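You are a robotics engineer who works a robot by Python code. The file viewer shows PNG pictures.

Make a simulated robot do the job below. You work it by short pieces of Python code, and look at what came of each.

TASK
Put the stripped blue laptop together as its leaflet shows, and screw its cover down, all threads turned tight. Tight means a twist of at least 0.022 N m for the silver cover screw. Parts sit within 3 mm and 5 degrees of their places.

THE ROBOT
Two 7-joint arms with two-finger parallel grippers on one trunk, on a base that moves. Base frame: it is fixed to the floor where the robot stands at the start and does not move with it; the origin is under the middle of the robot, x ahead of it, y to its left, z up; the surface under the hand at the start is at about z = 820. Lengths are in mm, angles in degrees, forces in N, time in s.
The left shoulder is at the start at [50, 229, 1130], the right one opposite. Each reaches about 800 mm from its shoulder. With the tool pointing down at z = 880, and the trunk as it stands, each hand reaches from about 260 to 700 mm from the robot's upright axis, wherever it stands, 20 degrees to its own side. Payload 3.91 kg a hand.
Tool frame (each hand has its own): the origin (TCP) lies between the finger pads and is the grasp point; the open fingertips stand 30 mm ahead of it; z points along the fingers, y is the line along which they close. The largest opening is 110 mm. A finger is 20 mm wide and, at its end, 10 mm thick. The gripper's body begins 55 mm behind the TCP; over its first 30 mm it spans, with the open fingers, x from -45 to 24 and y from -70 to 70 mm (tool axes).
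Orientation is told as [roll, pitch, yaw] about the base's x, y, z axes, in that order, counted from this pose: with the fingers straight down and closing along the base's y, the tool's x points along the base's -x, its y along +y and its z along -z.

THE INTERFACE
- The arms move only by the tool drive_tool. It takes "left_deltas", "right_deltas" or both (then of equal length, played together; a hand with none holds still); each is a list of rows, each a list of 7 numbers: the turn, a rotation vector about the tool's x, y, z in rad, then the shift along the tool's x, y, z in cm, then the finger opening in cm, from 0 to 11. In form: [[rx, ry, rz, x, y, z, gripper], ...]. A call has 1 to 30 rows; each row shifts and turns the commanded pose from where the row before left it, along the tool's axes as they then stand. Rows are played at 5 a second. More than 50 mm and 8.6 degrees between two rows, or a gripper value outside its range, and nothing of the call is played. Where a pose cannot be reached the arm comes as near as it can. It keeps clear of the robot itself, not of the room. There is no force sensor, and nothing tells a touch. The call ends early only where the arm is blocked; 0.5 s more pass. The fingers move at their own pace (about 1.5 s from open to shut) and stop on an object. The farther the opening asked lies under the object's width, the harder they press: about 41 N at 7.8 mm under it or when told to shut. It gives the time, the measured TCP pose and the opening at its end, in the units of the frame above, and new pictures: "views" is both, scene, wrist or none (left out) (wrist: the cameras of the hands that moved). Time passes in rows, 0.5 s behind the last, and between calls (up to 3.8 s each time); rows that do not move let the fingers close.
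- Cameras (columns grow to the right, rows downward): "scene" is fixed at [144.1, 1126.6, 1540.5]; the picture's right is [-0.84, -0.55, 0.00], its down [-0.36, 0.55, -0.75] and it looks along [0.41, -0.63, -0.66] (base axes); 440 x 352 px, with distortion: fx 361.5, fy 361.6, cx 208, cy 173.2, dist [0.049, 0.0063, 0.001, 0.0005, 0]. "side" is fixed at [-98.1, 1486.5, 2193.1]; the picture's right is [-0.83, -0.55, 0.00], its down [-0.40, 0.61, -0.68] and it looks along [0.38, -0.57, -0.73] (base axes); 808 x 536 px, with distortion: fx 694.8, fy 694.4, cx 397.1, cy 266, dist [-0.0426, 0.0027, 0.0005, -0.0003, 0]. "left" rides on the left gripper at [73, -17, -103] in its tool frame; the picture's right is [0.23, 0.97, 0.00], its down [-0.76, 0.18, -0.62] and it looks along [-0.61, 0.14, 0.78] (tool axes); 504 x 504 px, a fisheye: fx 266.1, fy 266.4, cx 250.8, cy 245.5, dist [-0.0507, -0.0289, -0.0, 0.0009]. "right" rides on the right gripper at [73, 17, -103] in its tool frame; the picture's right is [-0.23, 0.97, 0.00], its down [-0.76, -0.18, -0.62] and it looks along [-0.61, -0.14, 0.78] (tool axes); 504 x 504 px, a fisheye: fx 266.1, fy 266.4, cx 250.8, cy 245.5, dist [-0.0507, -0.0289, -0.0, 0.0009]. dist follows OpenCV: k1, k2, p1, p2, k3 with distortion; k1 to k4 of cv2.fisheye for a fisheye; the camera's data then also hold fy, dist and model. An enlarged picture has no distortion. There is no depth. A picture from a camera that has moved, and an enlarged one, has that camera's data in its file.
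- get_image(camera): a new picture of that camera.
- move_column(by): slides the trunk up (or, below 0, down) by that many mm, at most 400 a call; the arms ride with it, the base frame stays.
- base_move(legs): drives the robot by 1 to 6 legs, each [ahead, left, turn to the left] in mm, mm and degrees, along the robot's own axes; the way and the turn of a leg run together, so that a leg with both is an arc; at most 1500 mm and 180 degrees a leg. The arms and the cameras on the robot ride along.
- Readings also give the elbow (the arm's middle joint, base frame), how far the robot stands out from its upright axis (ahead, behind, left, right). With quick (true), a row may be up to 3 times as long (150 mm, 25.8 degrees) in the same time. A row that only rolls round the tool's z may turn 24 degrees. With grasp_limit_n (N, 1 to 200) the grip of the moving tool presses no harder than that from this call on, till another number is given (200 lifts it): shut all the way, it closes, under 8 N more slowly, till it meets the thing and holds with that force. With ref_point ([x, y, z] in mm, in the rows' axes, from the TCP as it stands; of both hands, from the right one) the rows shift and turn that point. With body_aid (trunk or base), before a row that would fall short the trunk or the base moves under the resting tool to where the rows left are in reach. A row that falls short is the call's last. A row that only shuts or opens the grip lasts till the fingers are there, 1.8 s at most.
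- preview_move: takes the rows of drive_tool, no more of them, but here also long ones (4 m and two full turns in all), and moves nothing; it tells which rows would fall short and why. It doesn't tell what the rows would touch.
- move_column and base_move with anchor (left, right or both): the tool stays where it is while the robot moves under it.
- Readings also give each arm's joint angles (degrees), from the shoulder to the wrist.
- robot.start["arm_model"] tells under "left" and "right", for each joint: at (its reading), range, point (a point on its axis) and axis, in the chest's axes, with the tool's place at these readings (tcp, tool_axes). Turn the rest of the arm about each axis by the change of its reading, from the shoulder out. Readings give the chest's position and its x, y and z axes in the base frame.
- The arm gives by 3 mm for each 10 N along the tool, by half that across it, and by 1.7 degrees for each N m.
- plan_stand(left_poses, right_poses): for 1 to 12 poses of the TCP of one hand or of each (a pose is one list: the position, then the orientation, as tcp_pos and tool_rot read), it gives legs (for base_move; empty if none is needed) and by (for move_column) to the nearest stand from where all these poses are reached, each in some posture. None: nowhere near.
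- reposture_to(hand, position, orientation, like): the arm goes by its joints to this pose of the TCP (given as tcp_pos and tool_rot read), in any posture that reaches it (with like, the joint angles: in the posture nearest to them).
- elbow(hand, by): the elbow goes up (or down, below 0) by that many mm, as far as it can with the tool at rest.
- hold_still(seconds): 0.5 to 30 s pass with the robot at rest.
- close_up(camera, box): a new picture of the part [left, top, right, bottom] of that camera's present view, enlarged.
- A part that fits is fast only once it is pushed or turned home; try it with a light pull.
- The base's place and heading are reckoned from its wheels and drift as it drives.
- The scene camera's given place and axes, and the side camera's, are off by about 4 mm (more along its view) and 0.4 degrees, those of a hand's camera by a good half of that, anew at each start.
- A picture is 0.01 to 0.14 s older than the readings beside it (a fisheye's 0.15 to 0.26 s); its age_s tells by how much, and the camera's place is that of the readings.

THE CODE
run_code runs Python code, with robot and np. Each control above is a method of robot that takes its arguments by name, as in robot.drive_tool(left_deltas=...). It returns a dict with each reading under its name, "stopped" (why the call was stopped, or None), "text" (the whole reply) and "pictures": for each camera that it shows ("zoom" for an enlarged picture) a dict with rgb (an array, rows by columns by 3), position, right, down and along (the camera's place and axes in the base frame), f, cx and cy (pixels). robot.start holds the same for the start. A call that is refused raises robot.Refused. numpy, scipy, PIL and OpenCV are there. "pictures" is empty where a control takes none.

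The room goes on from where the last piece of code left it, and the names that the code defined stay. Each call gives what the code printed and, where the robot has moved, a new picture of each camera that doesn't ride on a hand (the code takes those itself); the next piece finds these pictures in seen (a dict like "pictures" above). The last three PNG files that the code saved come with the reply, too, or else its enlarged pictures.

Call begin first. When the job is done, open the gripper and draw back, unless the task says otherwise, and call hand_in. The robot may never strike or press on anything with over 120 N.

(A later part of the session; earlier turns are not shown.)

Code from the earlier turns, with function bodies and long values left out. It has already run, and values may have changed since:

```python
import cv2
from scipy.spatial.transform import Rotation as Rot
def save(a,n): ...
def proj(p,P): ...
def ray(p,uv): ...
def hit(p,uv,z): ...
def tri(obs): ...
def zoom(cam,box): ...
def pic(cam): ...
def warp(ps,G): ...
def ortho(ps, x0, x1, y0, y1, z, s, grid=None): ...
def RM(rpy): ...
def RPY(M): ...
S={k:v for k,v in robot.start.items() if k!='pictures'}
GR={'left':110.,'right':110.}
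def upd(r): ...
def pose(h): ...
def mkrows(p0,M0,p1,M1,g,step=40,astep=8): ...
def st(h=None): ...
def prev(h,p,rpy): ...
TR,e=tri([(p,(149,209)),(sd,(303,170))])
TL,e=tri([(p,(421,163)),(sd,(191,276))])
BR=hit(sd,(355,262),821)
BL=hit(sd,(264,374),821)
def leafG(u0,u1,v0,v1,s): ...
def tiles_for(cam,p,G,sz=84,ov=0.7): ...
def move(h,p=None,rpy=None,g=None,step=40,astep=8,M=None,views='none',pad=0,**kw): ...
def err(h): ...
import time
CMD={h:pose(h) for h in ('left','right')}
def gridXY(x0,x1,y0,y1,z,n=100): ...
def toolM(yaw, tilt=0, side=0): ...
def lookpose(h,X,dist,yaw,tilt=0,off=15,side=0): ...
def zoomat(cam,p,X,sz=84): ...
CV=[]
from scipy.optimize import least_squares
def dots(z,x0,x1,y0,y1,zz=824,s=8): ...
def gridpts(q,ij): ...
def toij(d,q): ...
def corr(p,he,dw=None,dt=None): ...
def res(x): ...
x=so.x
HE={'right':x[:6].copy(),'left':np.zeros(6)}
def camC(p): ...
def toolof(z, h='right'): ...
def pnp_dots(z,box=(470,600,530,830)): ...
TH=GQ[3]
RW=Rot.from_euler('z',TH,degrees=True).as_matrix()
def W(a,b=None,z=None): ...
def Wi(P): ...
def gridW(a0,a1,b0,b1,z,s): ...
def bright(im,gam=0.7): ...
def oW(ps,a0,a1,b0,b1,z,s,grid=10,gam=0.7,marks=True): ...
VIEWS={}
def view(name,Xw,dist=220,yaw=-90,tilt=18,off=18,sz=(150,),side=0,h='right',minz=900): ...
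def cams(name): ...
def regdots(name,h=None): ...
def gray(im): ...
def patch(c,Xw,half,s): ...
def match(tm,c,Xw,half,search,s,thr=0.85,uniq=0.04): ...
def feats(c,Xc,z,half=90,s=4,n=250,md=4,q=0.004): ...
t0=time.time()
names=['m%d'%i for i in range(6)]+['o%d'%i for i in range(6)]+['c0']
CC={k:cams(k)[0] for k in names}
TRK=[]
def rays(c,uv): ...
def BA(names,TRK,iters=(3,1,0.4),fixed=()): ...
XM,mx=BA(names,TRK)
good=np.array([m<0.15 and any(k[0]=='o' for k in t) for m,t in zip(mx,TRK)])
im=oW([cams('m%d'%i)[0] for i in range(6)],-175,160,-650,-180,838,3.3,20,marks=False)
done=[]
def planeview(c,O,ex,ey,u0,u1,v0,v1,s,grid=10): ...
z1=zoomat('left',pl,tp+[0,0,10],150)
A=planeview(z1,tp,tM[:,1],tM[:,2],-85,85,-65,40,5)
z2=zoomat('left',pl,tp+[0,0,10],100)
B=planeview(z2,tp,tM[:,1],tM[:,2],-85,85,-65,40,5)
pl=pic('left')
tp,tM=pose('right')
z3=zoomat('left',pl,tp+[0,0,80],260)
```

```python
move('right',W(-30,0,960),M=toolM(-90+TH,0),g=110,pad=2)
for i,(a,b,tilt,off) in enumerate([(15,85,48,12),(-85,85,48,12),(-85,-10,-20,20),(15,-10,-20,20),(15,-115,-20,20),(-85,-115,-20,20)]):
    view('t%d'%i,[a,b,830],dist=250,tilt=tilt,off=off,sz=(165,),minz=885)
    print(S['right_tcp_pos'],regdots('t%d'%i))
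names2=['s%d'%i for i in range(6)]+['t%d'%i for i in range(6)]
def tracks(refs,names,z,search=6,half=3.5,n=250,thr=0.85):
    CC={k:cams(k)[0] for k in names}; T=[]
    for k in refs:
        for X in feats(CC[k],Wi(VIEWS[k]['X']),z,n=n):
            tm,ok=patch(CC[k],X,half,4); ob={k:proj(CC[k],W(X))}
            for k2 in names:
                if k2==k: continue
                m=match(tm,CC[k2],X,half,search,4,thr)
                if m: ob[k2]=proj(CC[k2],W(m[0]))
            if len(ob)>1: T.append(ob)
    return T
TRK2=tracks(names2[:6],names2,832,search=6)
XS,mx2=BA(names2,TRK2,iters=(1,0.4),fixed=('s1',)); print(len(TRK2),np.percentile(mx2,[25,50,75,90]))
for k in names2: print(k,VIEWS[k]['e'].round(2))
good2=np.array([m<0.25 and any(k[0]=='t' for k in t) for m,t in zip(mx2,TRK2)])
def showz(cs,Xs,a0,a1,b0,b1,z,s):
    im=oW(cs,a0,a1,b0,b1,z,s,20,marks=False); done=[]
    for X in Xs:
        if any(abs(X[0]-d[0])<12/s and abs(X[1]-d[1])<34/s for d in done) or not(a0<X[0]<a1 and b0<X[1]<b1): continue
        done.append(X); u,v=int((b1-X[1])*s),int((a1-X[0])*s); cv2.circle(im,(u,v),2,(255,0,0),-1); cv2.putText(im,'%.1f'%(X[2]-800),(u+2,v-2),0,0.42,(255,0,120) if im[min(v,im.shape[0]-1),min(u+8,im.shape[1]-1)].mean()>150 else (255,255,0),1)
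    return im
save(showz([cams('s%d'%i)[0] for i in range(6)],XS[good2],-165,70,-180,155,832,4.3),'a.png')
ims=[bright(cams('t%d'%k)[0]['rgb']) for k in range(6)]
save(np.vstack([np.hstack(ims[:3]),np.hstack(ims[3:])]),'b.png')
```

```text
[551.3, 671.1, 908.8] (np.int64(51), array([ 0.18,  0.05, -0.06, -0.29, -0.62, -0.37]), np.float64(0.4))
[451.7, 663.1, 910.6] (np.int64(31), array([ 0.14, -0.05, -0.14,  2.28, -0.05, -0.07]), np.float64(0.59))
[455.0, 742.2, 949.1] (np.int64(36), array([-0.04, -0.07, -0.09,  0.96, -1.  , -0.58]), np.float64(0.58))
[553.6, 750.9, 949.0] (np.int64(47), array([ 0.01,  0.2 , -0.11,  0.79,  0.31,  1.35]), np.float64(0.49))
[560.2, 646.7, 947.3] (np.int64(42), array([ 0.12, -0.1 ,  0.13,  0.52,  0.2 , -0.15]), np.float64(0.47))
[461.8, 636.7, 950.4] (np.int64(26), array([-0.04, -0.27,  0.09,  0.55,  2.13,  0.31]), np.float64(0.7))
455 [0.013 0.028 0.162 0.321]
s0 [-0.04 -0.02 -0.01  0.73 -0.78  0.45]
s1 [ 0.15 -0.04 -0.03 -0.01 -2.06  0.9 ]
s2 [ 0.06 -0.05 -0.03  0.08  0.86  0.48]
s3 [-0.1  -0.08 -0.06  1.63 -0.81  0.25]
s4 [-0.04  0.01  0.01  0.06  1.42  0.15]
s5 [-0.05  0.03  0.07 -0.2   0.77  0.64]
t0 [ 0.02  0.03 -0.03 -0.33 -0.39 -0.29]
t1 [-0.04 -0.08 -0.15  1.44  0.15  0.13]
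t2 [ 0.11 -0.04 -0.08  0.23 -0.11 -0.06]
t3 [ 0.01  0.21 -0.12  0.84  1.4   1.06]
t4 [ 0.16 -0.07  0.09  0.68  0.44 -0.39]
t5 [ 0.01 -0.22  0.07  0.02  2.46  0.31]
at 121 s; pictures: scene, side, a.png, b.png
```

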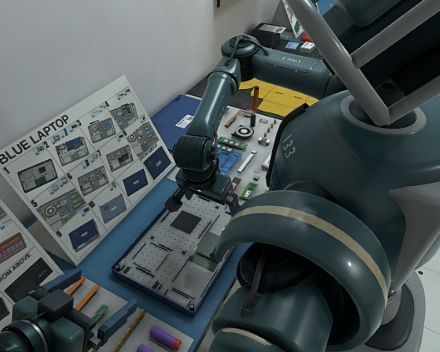

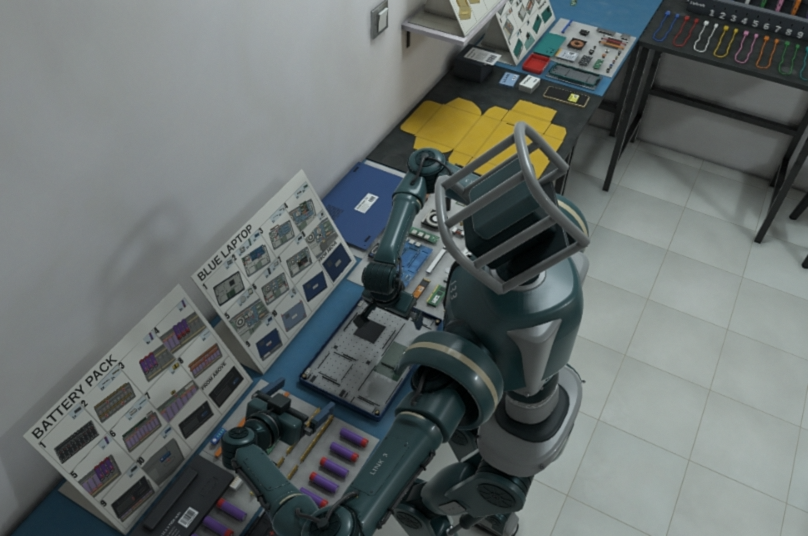

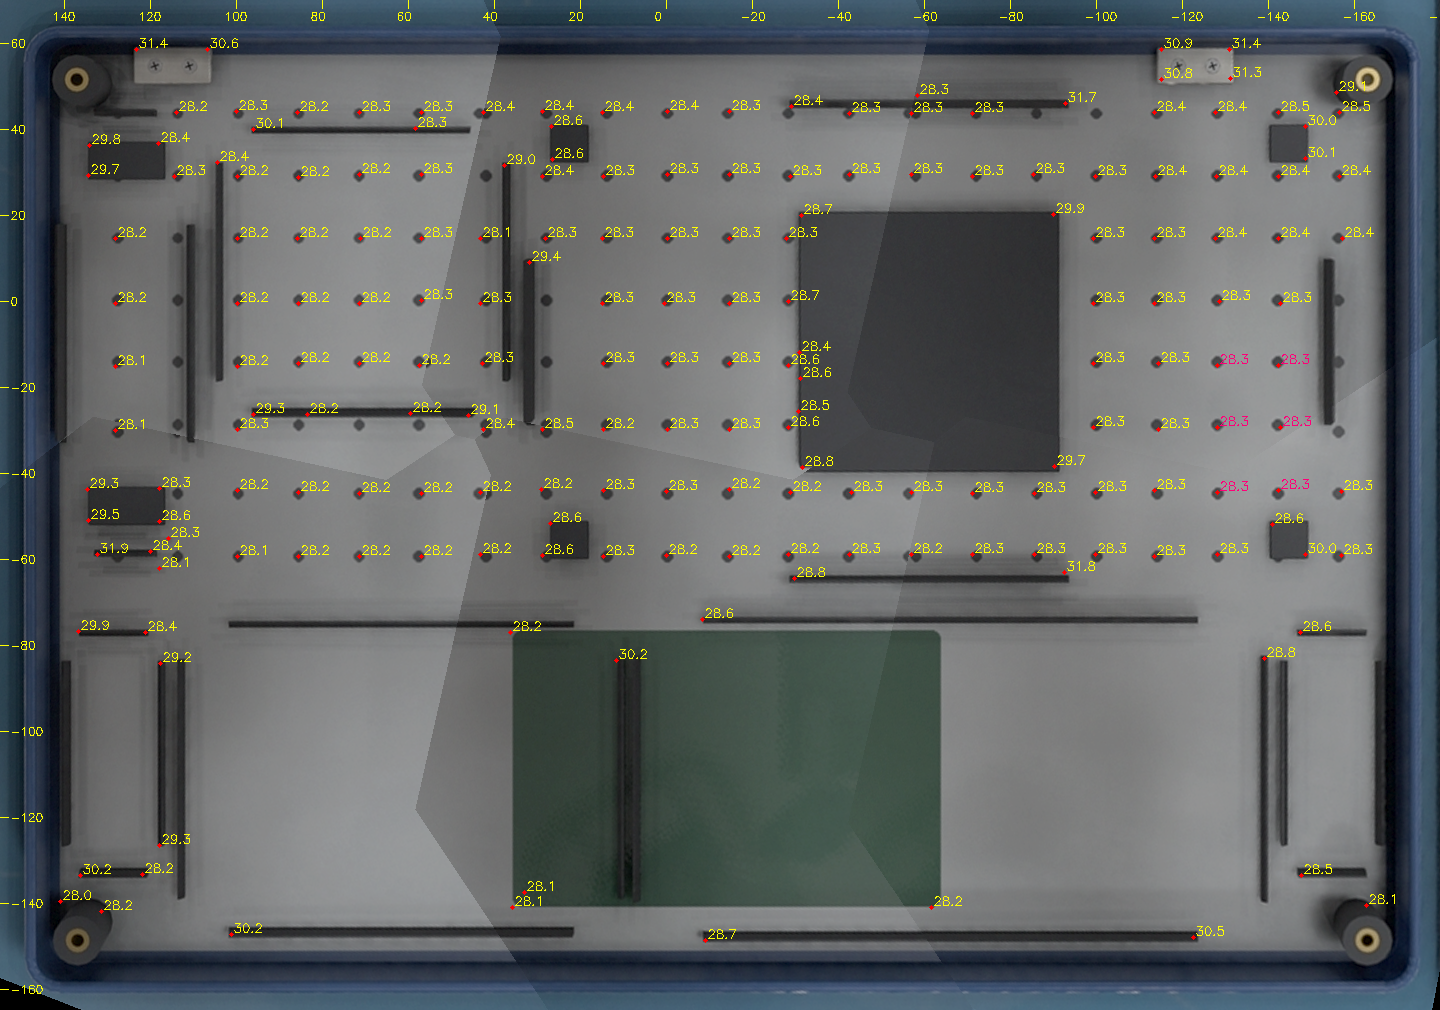

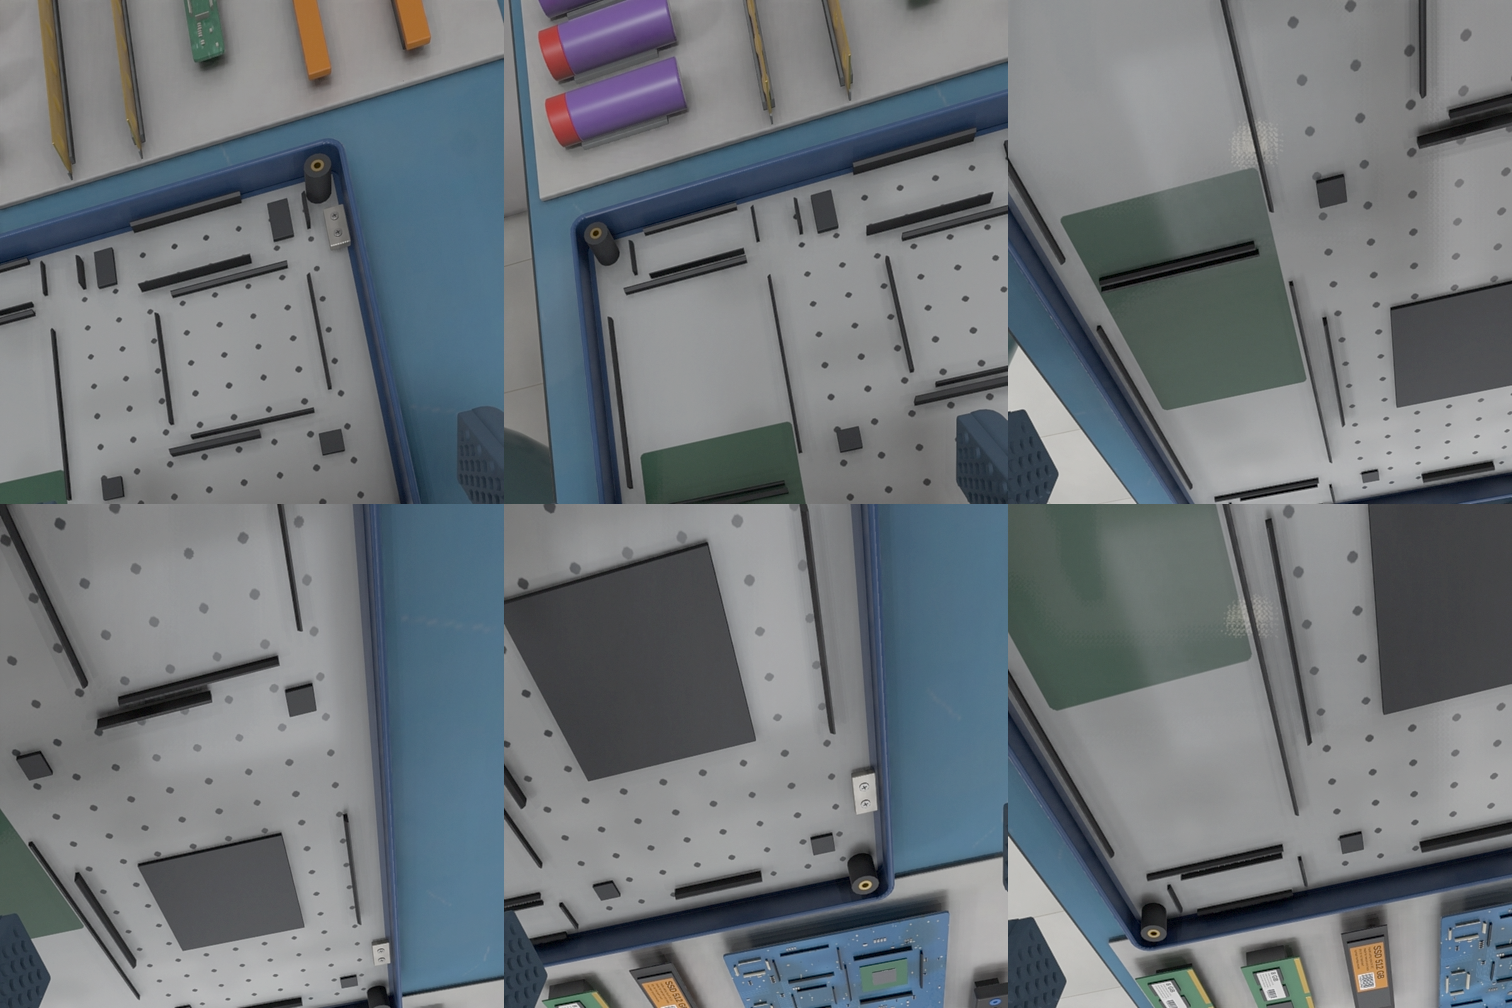

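```python
view('j0',[10,-185,830],dist=250,sz=(180,)); view('j1',[-95,-185,830],dist=250,sz=(180,))
view('j2',[30,-290,833],dist=300,yaw=-180,tilt=0,off=18,sz=(170,)); view('j3',[-50,-200,833],dist=300,yaw=-150,tilt=10,off=18,sz=(170,))
for i,(p,z,tp) in enumerate(CV): VIEWS['v%d'%i]=dict(p=p,z=[z],h='right',e=x[14+6*i:20+6*i].copy(),X=np.array([535,700,829.]))
allv=[k for k in VIEWS if k not in('c1',)]
t0=time.time()
def tracks2(refs,names,z,search,half=3.5,n=200,thr=0.88):
    CC={k:cams(k)[0] for k in set(names)|set(refs)}; T=[]
    for k in refs:
        for X in feats(CC[k],Wi(VIEWS[k]['X']),z,n=n):
            tm,ok=patch(CC[k],X,half,4); ob={k:proj(CC[k],W(X))}
            for k2 in names:
                if k2==k: continue
                uv=proj(CC[k2],W(X))
                if uv.min()<0 or uv.max()>504: continue
                m=match(tm,CC[k2],X,half,search,4,thr)
                if m: ob[k2]=proj(CC[k2],W(m[0]))
            if len(ob)>2: T.append(ob)
    return T
TA=tracks2(names2[:6],allv,829,6)+tracks2(names[:4]+['j0','j1'],allv,833.5,7)+[t for t,g in zip(TRK,good) if g]
print(len(TA),{k:sum(k in t for t in TA) for k in allv},time.time()-t0)
def BA2(names,TRK,scs=(2,0.7,0.3,0.15,0.1,0.1),he_free=True):
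    ti=np.array([i for i,t in enumerate(TRK) for k in t]); vi=np.array([names.index(k) for t in TRK for k in t]); uv=np.array([t[k] for t in TRK for k in t])
    w=np.ones(len(ti)); e=np.concatenate([VIEWS[k]['e'] for k in names]+[HE['right']]); sg=np.r_[np.tile([0.11]*3+[0.8]*3,len(names)),[0.25]*3,[2.5]*3]
    ms=[np.where(vi==n)[0] for n in range(len(names))]
    from scipy.sparse import csr_matrix
    SM=csr_matrix((np.ones(len(ti)),(ti,np.arange(len(ti)))))
    def core(e,w):
        Dd=np.zeros((len(ti),3));Pp=Dd.copy()
        for n,k in enumerate(names):
            c=corr(VIEWS[k]['z'][0],e[-6:],e[6*n:6*n+3],e[6*n+3:6*n+6]); m=ms[n]; Dd[m]=rays(c,uv[m]);Pp[m]=c['position']
        Mx=(np.eye(3)-Dd[:,:,None]*Dd[:,None,:]); A=(SM@(Mx*w[:,None,None]).reshape(-1,9)).reshape(-1,3,3); b=SM@(np.einsum('nij,nj->ni',Mx,Pp)*w[:,None])
        X=np.linalg.solve(A+1e-10*np.eye(3),b[...,None])[...,0]; r=np.einsum('nij,nj->ni',Mx,X[ti]-Pp); r*=230/np.linalg.norm(X[ti]-Pp,axis=1)[:,None]
        return X,r
    for sc in scs:
        for _ in range(3): X,r=core(e,w); w=1/(1+(np.linalg.norm(r,axis=1)/sc)**2)**2+1e-6
        f=lambda e:np.r_[(core(e,w)[1]*np.sqrt(w)[:,None]).ravel()/0.1,e/sg]
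        f0=f(e); J=np.stack([(f(e+1e-4*np.eye(len(e))[i])-f0)/1e-4 for i in range(len(e))],1); H=J.T@J
        e=e-np.linalg.solve(H,J.T@f0)
    X,r=core(e,w)
    for n,k in enumerate(names): VIEWS[k]['e']=e[6*n:6*n+6]
    HE['right']=e[-6:]; print('he',e[-6:],np.sqrt(np.diag(np.linalg.inv(H)))[-6:]); print('pose rms',e[:-6].reshape(-1,6).std(0))
    return Wi(X),np.linalg.norm(r,axis=1),ti
XA,rr,ti=BA2(allv,TA); print(np.percentile(rr,[25,50,75,90]),time.time()-t0)
nin=np.bincount(ti,rr<0.12); nall=np.bincount(ti); gA=(nin>=3)&(nin>=0.75*nall)
for nm,(a0,a1,b0,b1) in dict(floorL=(-62,30,45,100),floorR=(-62,30,-135,-95),main=(-15,80,-350,-295),hdd=(-155,-100,-445,-370),bat=(-155,-115,-620,-540)).items():
    m=gA&(XA[:,0]>a0)&(XA[:,0]<a1)&(XA[:,1]>b0)&(XA[:,1]<b1); print(nm,m.sum(),np.median(XA[m,2]))
```

```text
1237 {'s0': 183, 's1': 245, 's2': 221, 's3': 160, 's4': 174, 's5': 155, 'm0': 232, 'm1': 183, 'm2': 128, 'm3': 191, 'm4': 75, 'm5': 25, 'c0': 0, 'o0': 228, 'o1': 179, 'o2': 107, 'o3': 182, 'o4': 39, 'o5': 80, 't0': 184, 't1': 160, 't2': 230, 't3': 292, 't4': 231, 't5': 204, 'j0': 312, 'j1': 250, 'j2': 245, 'j3': 349, 'v0': 201, 'v1': 221, 'v2': 186, 'v3': 193, 'v4': 293, 'v5': 192, 'v6': 217, 'v7': 258, 'v8': 315, 'v9': 255, 'v10': 256, 'v11': 242, 'v12': 208, 'v13': 217, 'v14': 125} 7.6814351081848145
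he [-0.04  -0.139  0.057 -0.343  0.772 -0.063] [0.029 0.033 0.032 0.222 0.284 0.34 ]
pose rms [0.068 0.085 0.126 0.763 0.812 0.703]
[0.009 0.017 0.049 0.184] 14.837764263153076
floorL 45 829.8592802923621
floorR 51 829.7844795058403
main 38 834.2366298189511
hdd 9 839.8349166352442
numpy/_core/fromnumeric.py:3860: RuntimeWarning: Mean of empty slice.
  return _methods._mean(a, axis=axis, dtype=dtype,
numpy/_core/_methods.py:144: RuntimeWarning: invalid value encountered in scalar divide
  ret = ret.dtype.type(ret / rcount)
bat 0 nan
at 130 s; pictures: scene, side, 361_zoom.png, 365_zoom.png, 369_zoom.png
```

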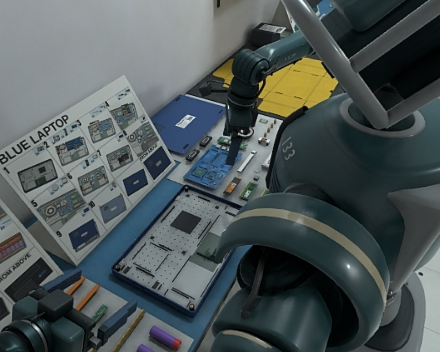

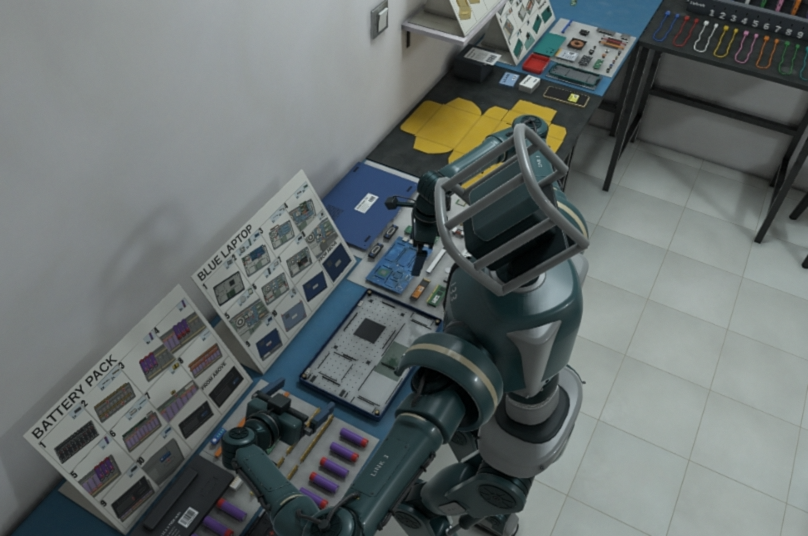

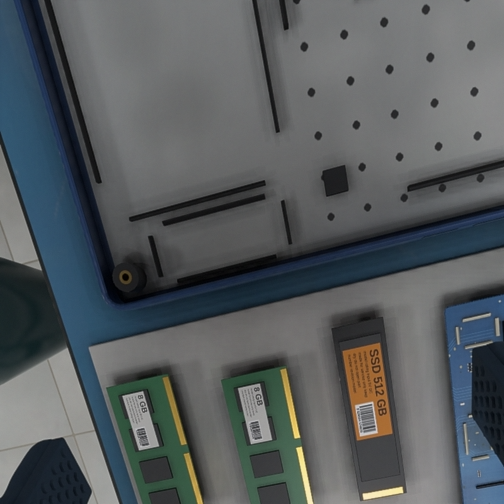

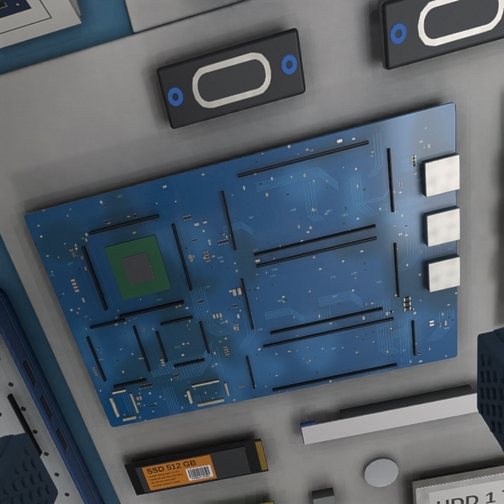

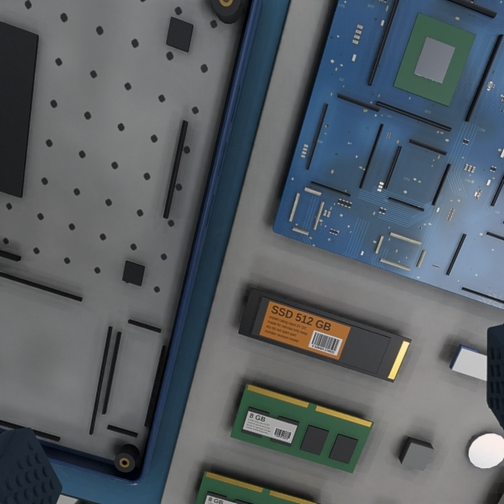

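```python
def mkmap(idx):
    out=[]
    for i in idx:
        k=list(TA[i])[0]; tm,ok=patch(CAMS[k],XA[i],3.5,4)
        if ok.all(): out.append((XA[i].copy(),tm))
    return out
CAMS={k:cams(k)[0] for k in allv}
gB=gA|((nall==2)&(nin==2))
MAP=mkmap(np.where(gB)[0]); print(len(MAP))
def sub(mp,a0,a1,b0,b1,z0=0,z1=2000): return [m for m in mp if a0<m[0][0]<a1 and b0<m[0][1]<b1 and z0<m[0][2]<z1]
def adj(c,e,piv):
    Rr=Rot.from_rotvec(np.radians(e[:3])).as_matrix(); q=dict(c)
    q['position']=piv+Rr@(c['position']-piv)+e[3:]
    for k in('right','down','along'): q[k]=Rr@c[k]
    return q
def locate(mp,cs,search=5,sr=0.15,stt=1.0,piv=None,thr=0.8,verbose=False,it=2):
    # cs: zoom pictures of one camera pose (already in the map's frame); returns them corrected
    if isinstance(cs,dict): cs=[cs]
    piv=cs[0]['position'] if piv is None else piv; e=np.zeros(6); sr=np.ones(3)*sr; stt=np.ones(3)*stt
    for n in range(it):
        ob=[]
        for c in cs:
            cc=adj(c,e,piv); Xs=[];U=[]
            UVs=proj(cc,W(np.array([m[0] for m in mp])))
            for (X,tm),uv in zip(mp,UVs):
                if uv.min()<0 or uv.max()>504: continue
                m=match(tm,cc,X,(tm.shape[0]-1)/8,search if n==0 else 1.5,4,thr,0.04 if n==0 else 0)
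                if m: Xs.append(W(X));U.append(proj(cc,W(m[0])))
            if Xs: ob.append((c,np.array(Xs),np.array(U)))
        if not ob: print('locate: no match'); return cs,0,e
        def rs(e): return np.concatenate([np.cross(rays(adj(c,e,piv),U),Xs-adj(c,e,piv)['position']) for c,Xs,U in ob])
        for sc in ([3,1,0.4,0.2,0.12] if n==0 else [0.3,0.15,0.1]):
            w=1/(1+(np.linalg.norm(rs(e),axis=1)/sc)**2)
            e=least_squares(lambda e:np.r_[(rs(e)*w[:,None]).ravel()/0.08,e[:3]/sr,e[3:]/stt],e).x
    r=np.linalg.norm(rs(e),axis=1); n=int((r<0.2).sum())
    if verbose: print('locate n',n,'of',len(r),'med',np.median(r).round(3),'e',e.round(2))
    return [adj(c,e,piv) for c in cs],n,e
def shot(Xws,sz=84,h='right'):
    p=pic(h); 
    if np.ndim(Xws)==1: Xws=[Xws]
    szs=sz if np.ndim(sz) else [sz]*len(Xws)
    return [corr(zoomat(h,p,W(X),s),HE[h]) for X,s in zip(Xws,szs)]
def goview(Xw,dist=200,yaw=-90,tilt=18,off=18,side=0,minz=890):
    P,M=lookpose('right',W(Xw),dist,yaw+TH,tilt,off,side); assert P[2]>=minz,P
    t=robot.preview_move(right_deltas=mkrows(*CMD['right'],P,M,GR['right'],80,16))['text']; assert t.startswith('every'),t
    move('right',P,M=M,pad=2)
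NV={}
goview([32,-250,834],230); NV['mainL'],n,e=locate(MAP,shot([[5,-230,834],[60,-230,834],[5,-280,834],[60,-280,834]],90),verbose=True)
goview([32,-350,834],230); NV['mainR'],n,e=locate(MAP,shot([[5,-320,834],[60,-320,834],[5,-365,834],[60,-365,834]],90),verbose=True)
goview([32,-430,834],260); NV['io'],n,e=locate(MAP,shot([[5,-410,834],[60,-410,834],[28,-490,841]],[84,84,100]),verbose=True)
save(oW(NV['mainL']+NV['mainR'],-30,95,-395,-195,834.2,7.5,10),'a.png'); save(oW(NV['io'],-25,95,-450,-400,834.2,7.5,10),'b.png')
```

```text
1015
locate n 223 of 238 med 0.044 e [ 0.02 -0.04  0.07 -0.57  0.32 -0.01]
locate n 207 of 230 med 0.047 e [-0.13 -0.04  0.03  0.62  1.2  -1.34]
locate n 89 of 96 med 0.051 e [-0.06 -0.06  0.04 -0.27 -0.21  1.44]
at 134 s; pictures: scene, side, a.png, b.png
```

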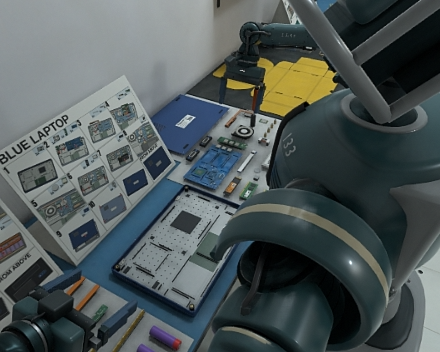

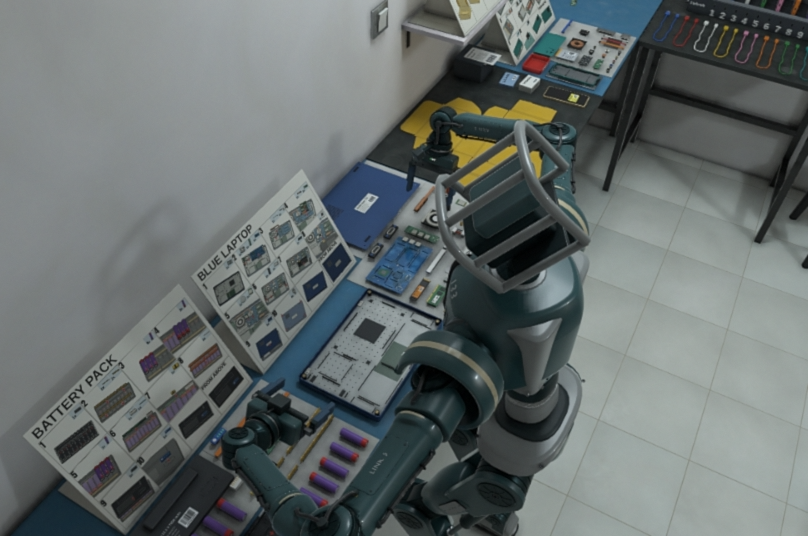

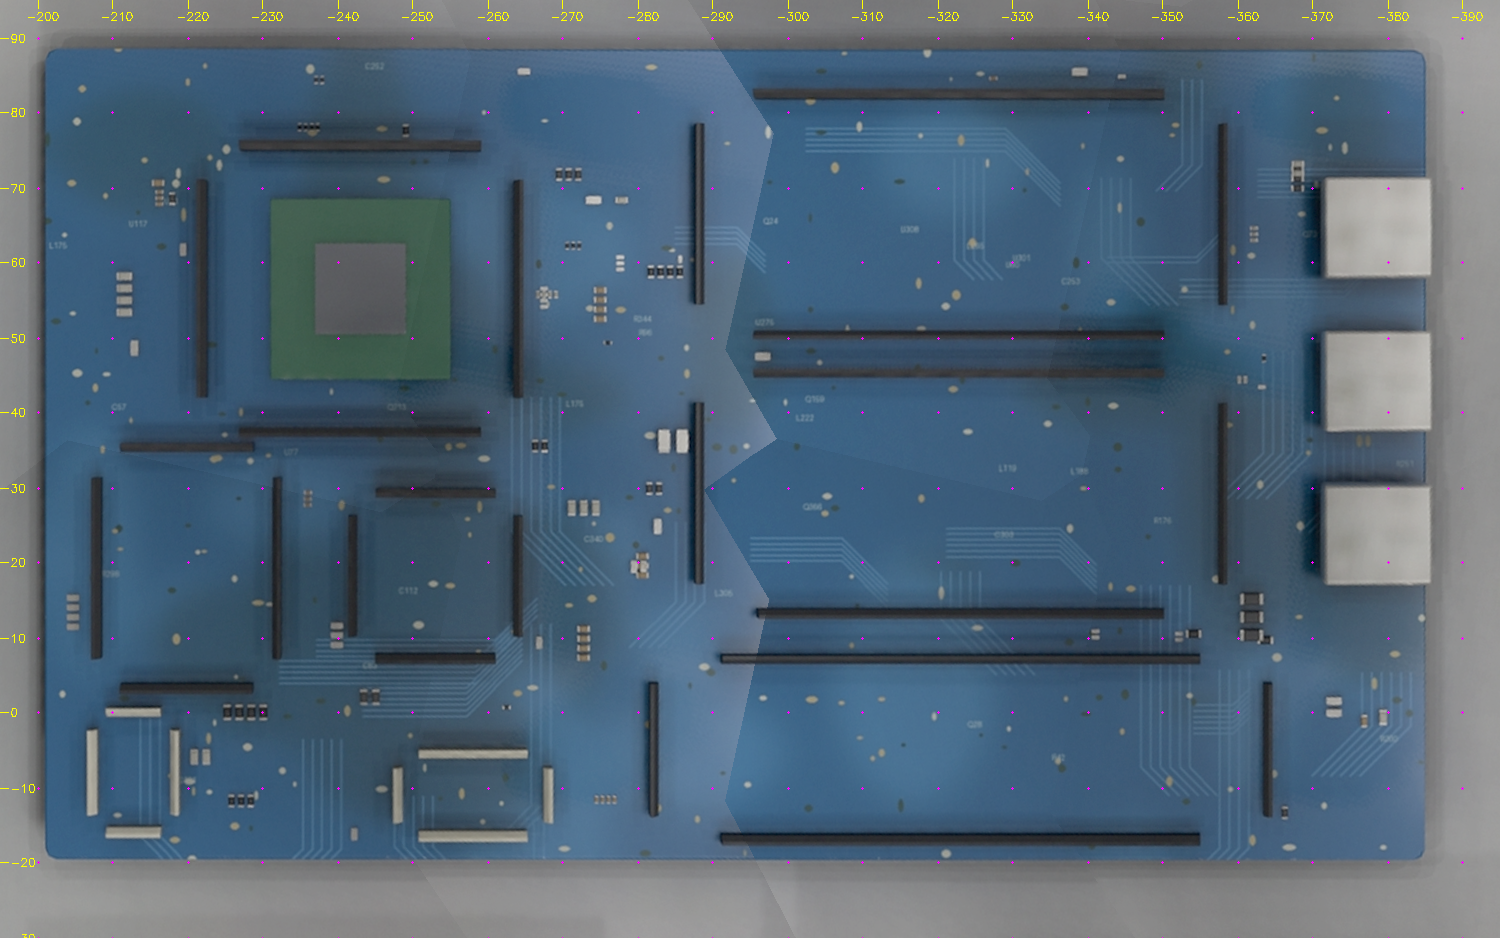

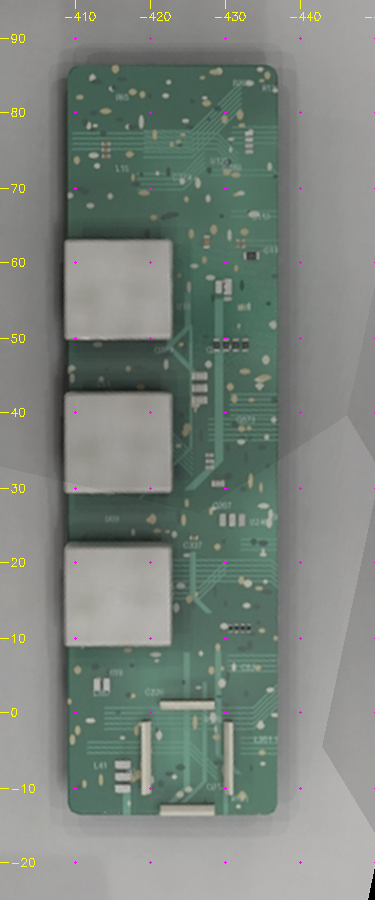

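```python
OBST={'driver':(np.array([24,-560.]),10,990)}
def boxes(g): 
    return [((-10,10),(g/2,g/2+16),(-55,30)),((-10,10),(-g/2-16,-g/2),(-55,30)),((-46,25),(-72,72),(-115,-55)),((-40,40),(-45,45),(-230,-115)),((25,90),(-10,40),(-128,-92))]
LN=np.cross(TR-TL,BL-TL); LN/=np.linalg.norm(LN); LN*=-np.sign(LN[0])
def clearance(P,M,g):
    out={}
    for k,(c,r,zt) in OBST.items():
        pts=(W(np.stack([np.full(30,c[0]),np.full(30,c[1]),np.linspace(822,zt,30)],1))-P)@M
        out[k]=min(np.linalg.norm(np.maximum(0,np.maximum(np.array(b)[:,0]-pts,pts-np.array(b)[:,1])),axis=1).min() for b in boxes(g))-r
    cs=np.array([[b[0][i],b[1][j],b[2][k]] for b in boxes(g) for i in(0,1) for j in(0,1) for k in(0,1)])@M.T+P
    m=(cs[:,1]>455)&(cs[:,2]<1110)
    out['leaf']=((cs[m]-BR)@LN).min() if m.any() else 999
    return out
def go(Pw=None,yaw=None,tilt=0,side=0,M=None,g=None,step=40,astep=8,pad=0,minc=6,**kw):
    p0,M0=CMD['right']; P=p0 if Pw is None else W(Pw); M1=M if M is not None else (M0 if yaw is None else toolM(yaw+TH,tilt,side))
    rv=Rot.from_matrix(M0.T@M1).as_rotvec(); gg=max(GR['right'],g or 0)
    for t in np.linspace(0,1,25)[1:]:
        c=clearance(p0+t*(P-p0),M0@Rot.from_rotvec(rv*t).as_matrix(),gg); assert min(c.values())>minc,(t,c)
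    if np.linalg.norm(P-p0)>15 or np.linalg.norm(rv)>0.1:
        t=robot.preview_move(right_deltas=mkrows(p0,M0,P,M1,GR['right'],45,8)[:30])['text']; assert t.startswith('every'),t
    return move('right',P,M=M1,g=g,step=step,astep=astep,pad=pad,**kw)
def goview(Xw,dist=200,yaw=-90,tilt=18,off=18,side=0,minz=890):
    P,M=lookpose('right',W(Xw),dist,yaw+TH,tilt,off,side); assert P[2]>=minz,P
    go(Wi(P),M=M,pad=2)
def cmdW(): return Wi(CMD['right'][0])
def toolW(c):
    P,M=toolof(c); return Wi(P),M
def ang(M,Mref): return RW.T@np.degrees(Rot.from_matrix(M@Mref.T).as_rotvec())
print(clearance(*CMD['right'],110))
SHELL=sub(MAP,-165,65,-172,150)
go([0,-200,980],-90); go([5,70,930],-90,g=20); go([5,70,866],pad=3)
for zc in [864,862,861,860,859,858,857]:
    go([5,70,zc],pad=2); cs,n,e=locate(SHELL,shot([0,95,830],170)); P,M=toolW(cs[0])
    print(zc,'read',Wi(pose('right')[0]).round(1),'vis',P.round(2),ang(M,toolM(-90+TH)).round(2),n)
    if P[2]-zc>4: break
cc=shot([5,70,835],84)[0]; cc=adj(cc,e,cs[0]['position']-e[3:])
pl=pic('left'); save(bright(zoomat('left',pl,W(5,70,835),84)['rgb'][::-1,::-1]),'b.png')
go([5,70,875],pad=1)
tp,tM=toolof(cc)
save(np.hstack([planeview(cc,tp+tM[:,0]*10,tM[:,1],tM[:,2],-28,28,0,40,12,5),planeview(cc,tp+tM[:,2]*30,tM[:,1],tM[:,0],-28,28,-20,20,12,5)]),'a.png')
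```

```text
{'driver': np.float64(27.71605332510208), 'leaf': 999}
864 read [  6.1  69.2 863.5] vis [  4.82  70.15 863.16] [-0.37 -0.05  0.12] 50
862 read [  6.5  71.3 861.6] vis [  4.72  70.12 862.17] [-0.31 -0.04  0.11] 51
861 read [  5.7  69.6 860.8] vis [  4.77  70.17 861.03] [-0.29 -0.07  0.12] 48
860 read [  4.   71.7 859.8] vis [  5.24  71.65 859.99] [-0.28 -0.05  0.1 ] 47
859 read [  5.   71.5 860.4] vis [  4.4   71.06 859.08] [-0.3  -0.06  0.1 ] 47
858 read [  4.8  71.6 860.5] vis [  4.22  71.27 859.04] [-0.28 -0.04  0.13] 47
857 read [  4.9  71.7 860. ] vis [  4.34  71.28 858.69] [-0.26 -0.05  0.12] 47
at 145 s; pictures: scene, side, b.png, a.png
```

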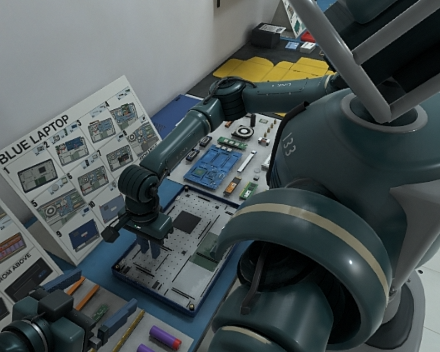

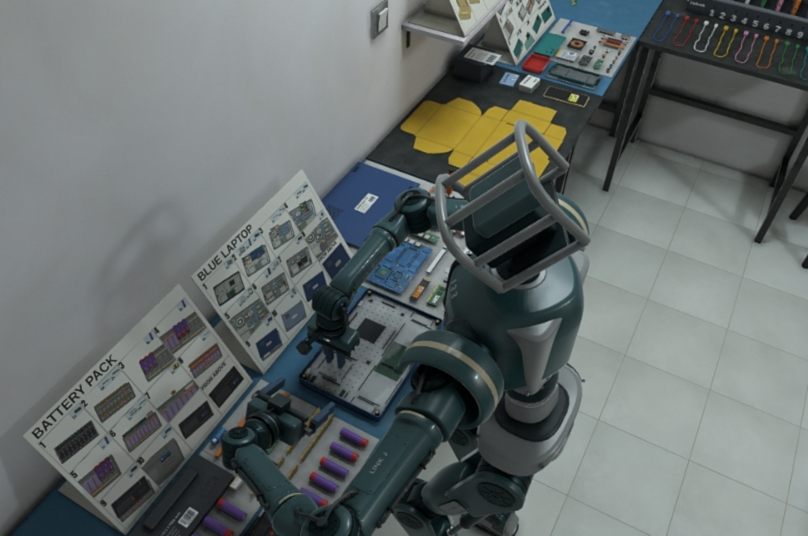

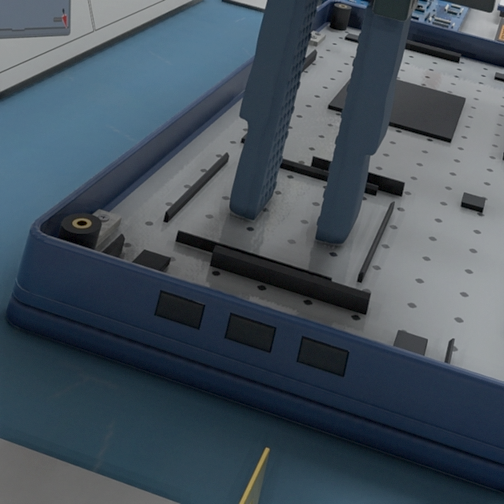

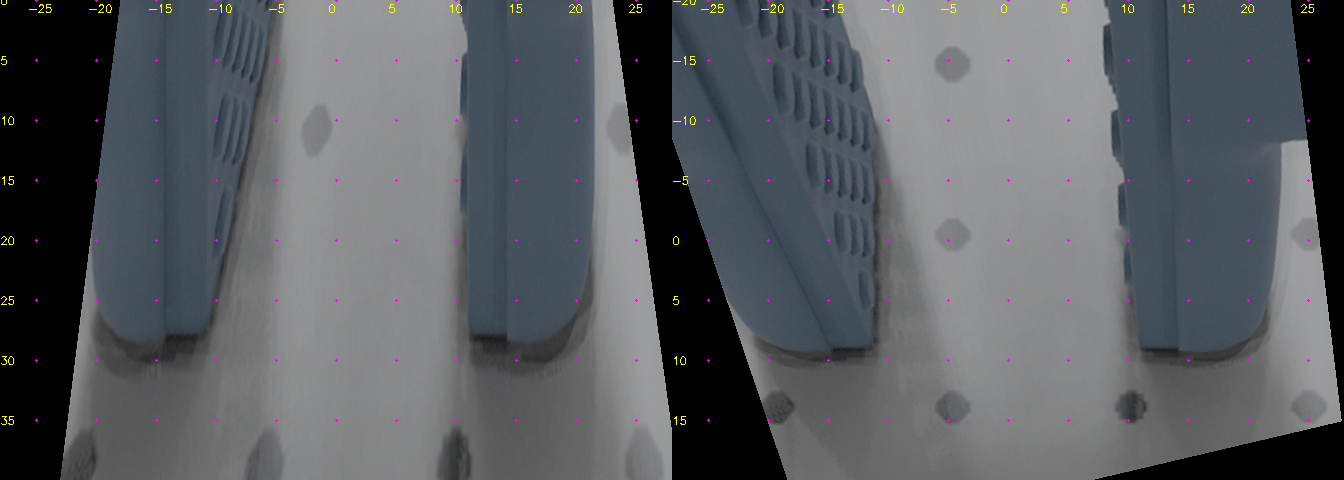

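```python
TIP=29.4
def where(mp,look,sz=170,**kw):
    cs,n,e=locate(mp,shot(look,sz),**kw); assert n>=4,('few matches',n)
    P,M=toolW(cs[0]); return P,M,cs,n
def servo(mp,Pt,Mt,look,sz=170,tol=0.3,tolz=0.4,atol=0.2,n=8,gain=0.8,vb=True,**kw):
    Pt=np.array(Pt,float)
    for i in range(n+1):
        P,M,cs,k=where(mp,look,sz,**kw); d=Pt-P; da=ang(Mt,M)
        if vb: print('  servo',i,'d',d.round(2),'da',da.round(2),'n',k)
        if (np.abs(d[:2])<tol).all() and abs(d[2])<tolz and np.abs(da).max()<atol or i==n: break
        assert np.abs(d).max()<6 and np.abs(da).max()<4
        g=1 if i==0 else gain
        Mn=Rot.from_rotvec(np.radians(RW@da*g)).as_matrix()@CMD['right'][1]
        go(cmdW()+d*g,M=Mn,pad=1)
    return P,M,cs
def edge(cs,z,axis,pos,rng,w=2.0,s=10):
    # sub-pixel edge near a=pos (axis 0) or b=pos (axis 1), over the range of the other axis
    box=(pos-w,pos+w,rng[0],rng[1]) if axis==0 else (rng[0],rng[1],pos-w,pos+w)
    im=warp(cs if isinstance(cs,list) else [cs],gridW(*box,z,s)).astype(float); pr=np.median(im,1-axis)
    g=np.linalg.norm(np.diff(pr,axis=0),axis=1); i=int(np.clip(g.argmax(),2,len(g)-3)); ww=g[i-2:i+3]**2
    return round(pos+w-((ww*np.arange(i-2,i+3)).sum()/ww.sum()+0.5)/s,2)
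mv=NV['mainL']+NV['mainR']
print('main a top',[edge(mv,834.2,0,88.4,r) for r in[(-230,-206),(-310,-280),(-380,-355)]],'bot',[edge(mv,834.2,0,-19.6,r) for r in[(-240,-220),(-290,-270),(-380,-360)]])
print('main b',[edge(mv,834.2,1,-201,r,0.8) for r in[(-15,10),(60,85)]],[edge(mv,834.2,1,-385,r) for r in[(-15,10),(74,85)]])
MAIN=sub(MAP,-17,86,-383,-203)
go([5,70,930]); go([34.4,-297,920],g=110); go([34.4,-297,834.2+TIP+3],pad=2)
P,M,cs=servo(MAIN,[34.4,-297,834.2+TIP+2.5],toolM(-90+TH),[34,-270,834])
```

```text
main a top [np.float64(88.56), np.float64(88.21), np.float64(88.15)] bot [np.float64(-19.54), np.float64(-19.57), np.float64(-19.62)]
main b [np.float64(-201.06), np.float64(-201.03)] [np.float64(-384.81), np.float64(-385.04)]
  servo 0 d [-0.18  0.   -3.64] da [-0.28  0.05 -0.15] n 84
  servo 1 d [-0.24 -1.    1.37] da [ 0.39 -0.01 -0.13] n 78
  servo 2 d [-0.43 -0.11  1.59] da [ 0.21  0.04 -0.1 ] n 77
  servo 3 d [-0.28  0.16  0.61] da [-0.27  0.21 -0.13] n 81
  servo 4 d [-0.27  0.22 -0.4 ] da [-0.1  -0.11  0.18] n 82
at 151 s; pictures: scene, side, 439_zoom.png, 442_zoom.png, 445_zoom.png
```

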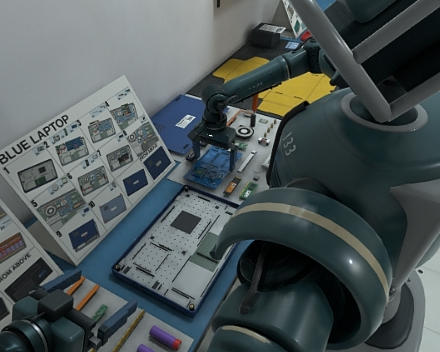

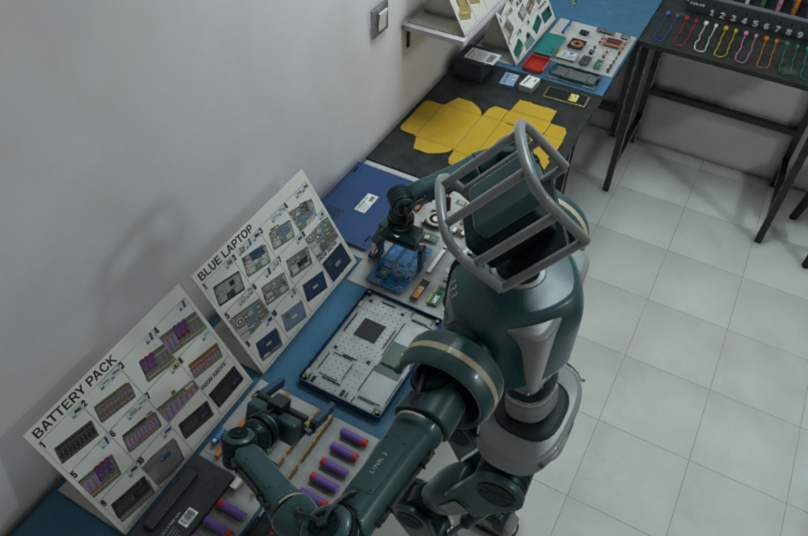

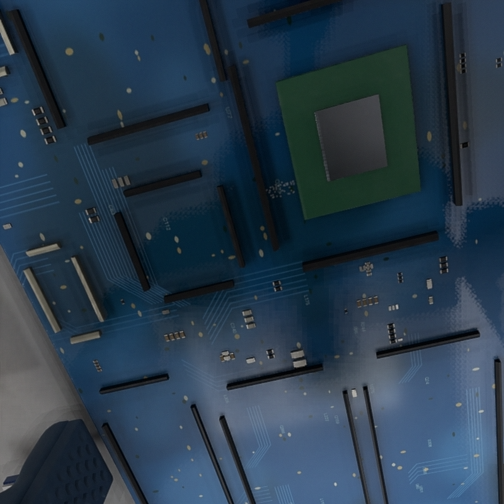

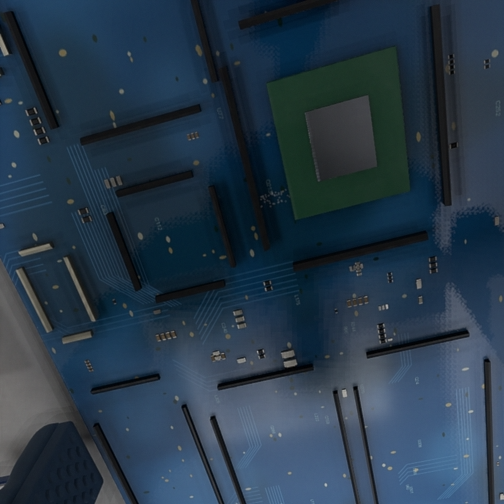

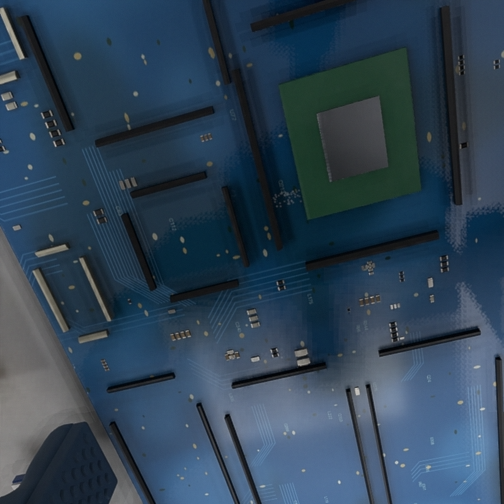

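```python
def servo(mp,Pt,Mt,look,sz=170,tol=0.3,tolz=0.4,atol=0.3,n=8,gain=0.8,vb=True,ref=None,**kw):
    # Pt: wanted W position of the tool point ref (default: fingertip centre)
    Pt=np.array(Pt,float); ref=np.array([0,0,TIP]) if ref is None else np.array(ref,float); log=[]
    for i in range(n+1):
        P,M,cs,k=where(mp,look,sz,**kw); d=Pt-(P+RW.T@M@ref); da=ang(Mt,M); log.append(str(d.round(1)))
        if (np.abs(d[:2])<tol).all() and abs(d[2])<tolz and np.abs(da).max()<atol or i==n: break
        assert np.abs(d).max()<7 and np.abs(da).max()<4,(d,da)
        g=0.9 if i==0 else gain
        M0=CMD['right'][1]; Mn=Rot.from_rotvec(np.radians(RW@da*(g if i<1 else 0.5))).as_matrix()@M0
        go(cmdW()+d*g+RW.T@(M0-Mn)@ref,M=Mn,pad=1)
    if vb: print('servo',' '.join(log[:-1]),'-> d',d.round(2),'da',da.round(2),'n',k)
    return P,M,cs
def rel(da=0,db=0,dz=0,**kw): return go(cmdW()+[da,db,dz],**kw)
def tipof(P,M): return P+RW.T@M@[0,0,TIP]
def fingershots(sz=84):
    p=pic('right'); tp,tM=pose('right'); g=S['right_opening']
    return np.hstack([bright(zoomat('right',p,tp+tM@[0,s*g/2,28],sz)['rgb']) for s in(-1,1)])
def lshot(Xw,sz=84):
    pl=pic('left'); return bright(zoomat('left',pl,W(Xw),sz)['rgb'][::-1,::-1])
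M90=toolM(-90+TH)
P,M,cs=servo(MAIN,[34.35,-297,835.4],M90,[34,-270,834],tol=0.3,tolz=0.5)
rel(dz=-2,pad=1); P,M,cs,k=where(MAIN,[34,-270,834]); print(tipof(P,M),ang(M,M90),k)
save(fingershots(),'a.png')
```

```text
servo [-0.3  0.2 -1.7] [-0.5 -0.  -1.5] [0.5 0.4 0.3] [-0.2  0.1  1.4] [ 0.1 -0.1  1. ] -> d [ 0.08 -0.12  0.29] da [ 0.03  0.12 -0.24] n 77
[  34.358 -296.924  835.99 ] [-0.047 -0.112  0.206] 81
at 154 s; pictures: scene, side, a.png
```

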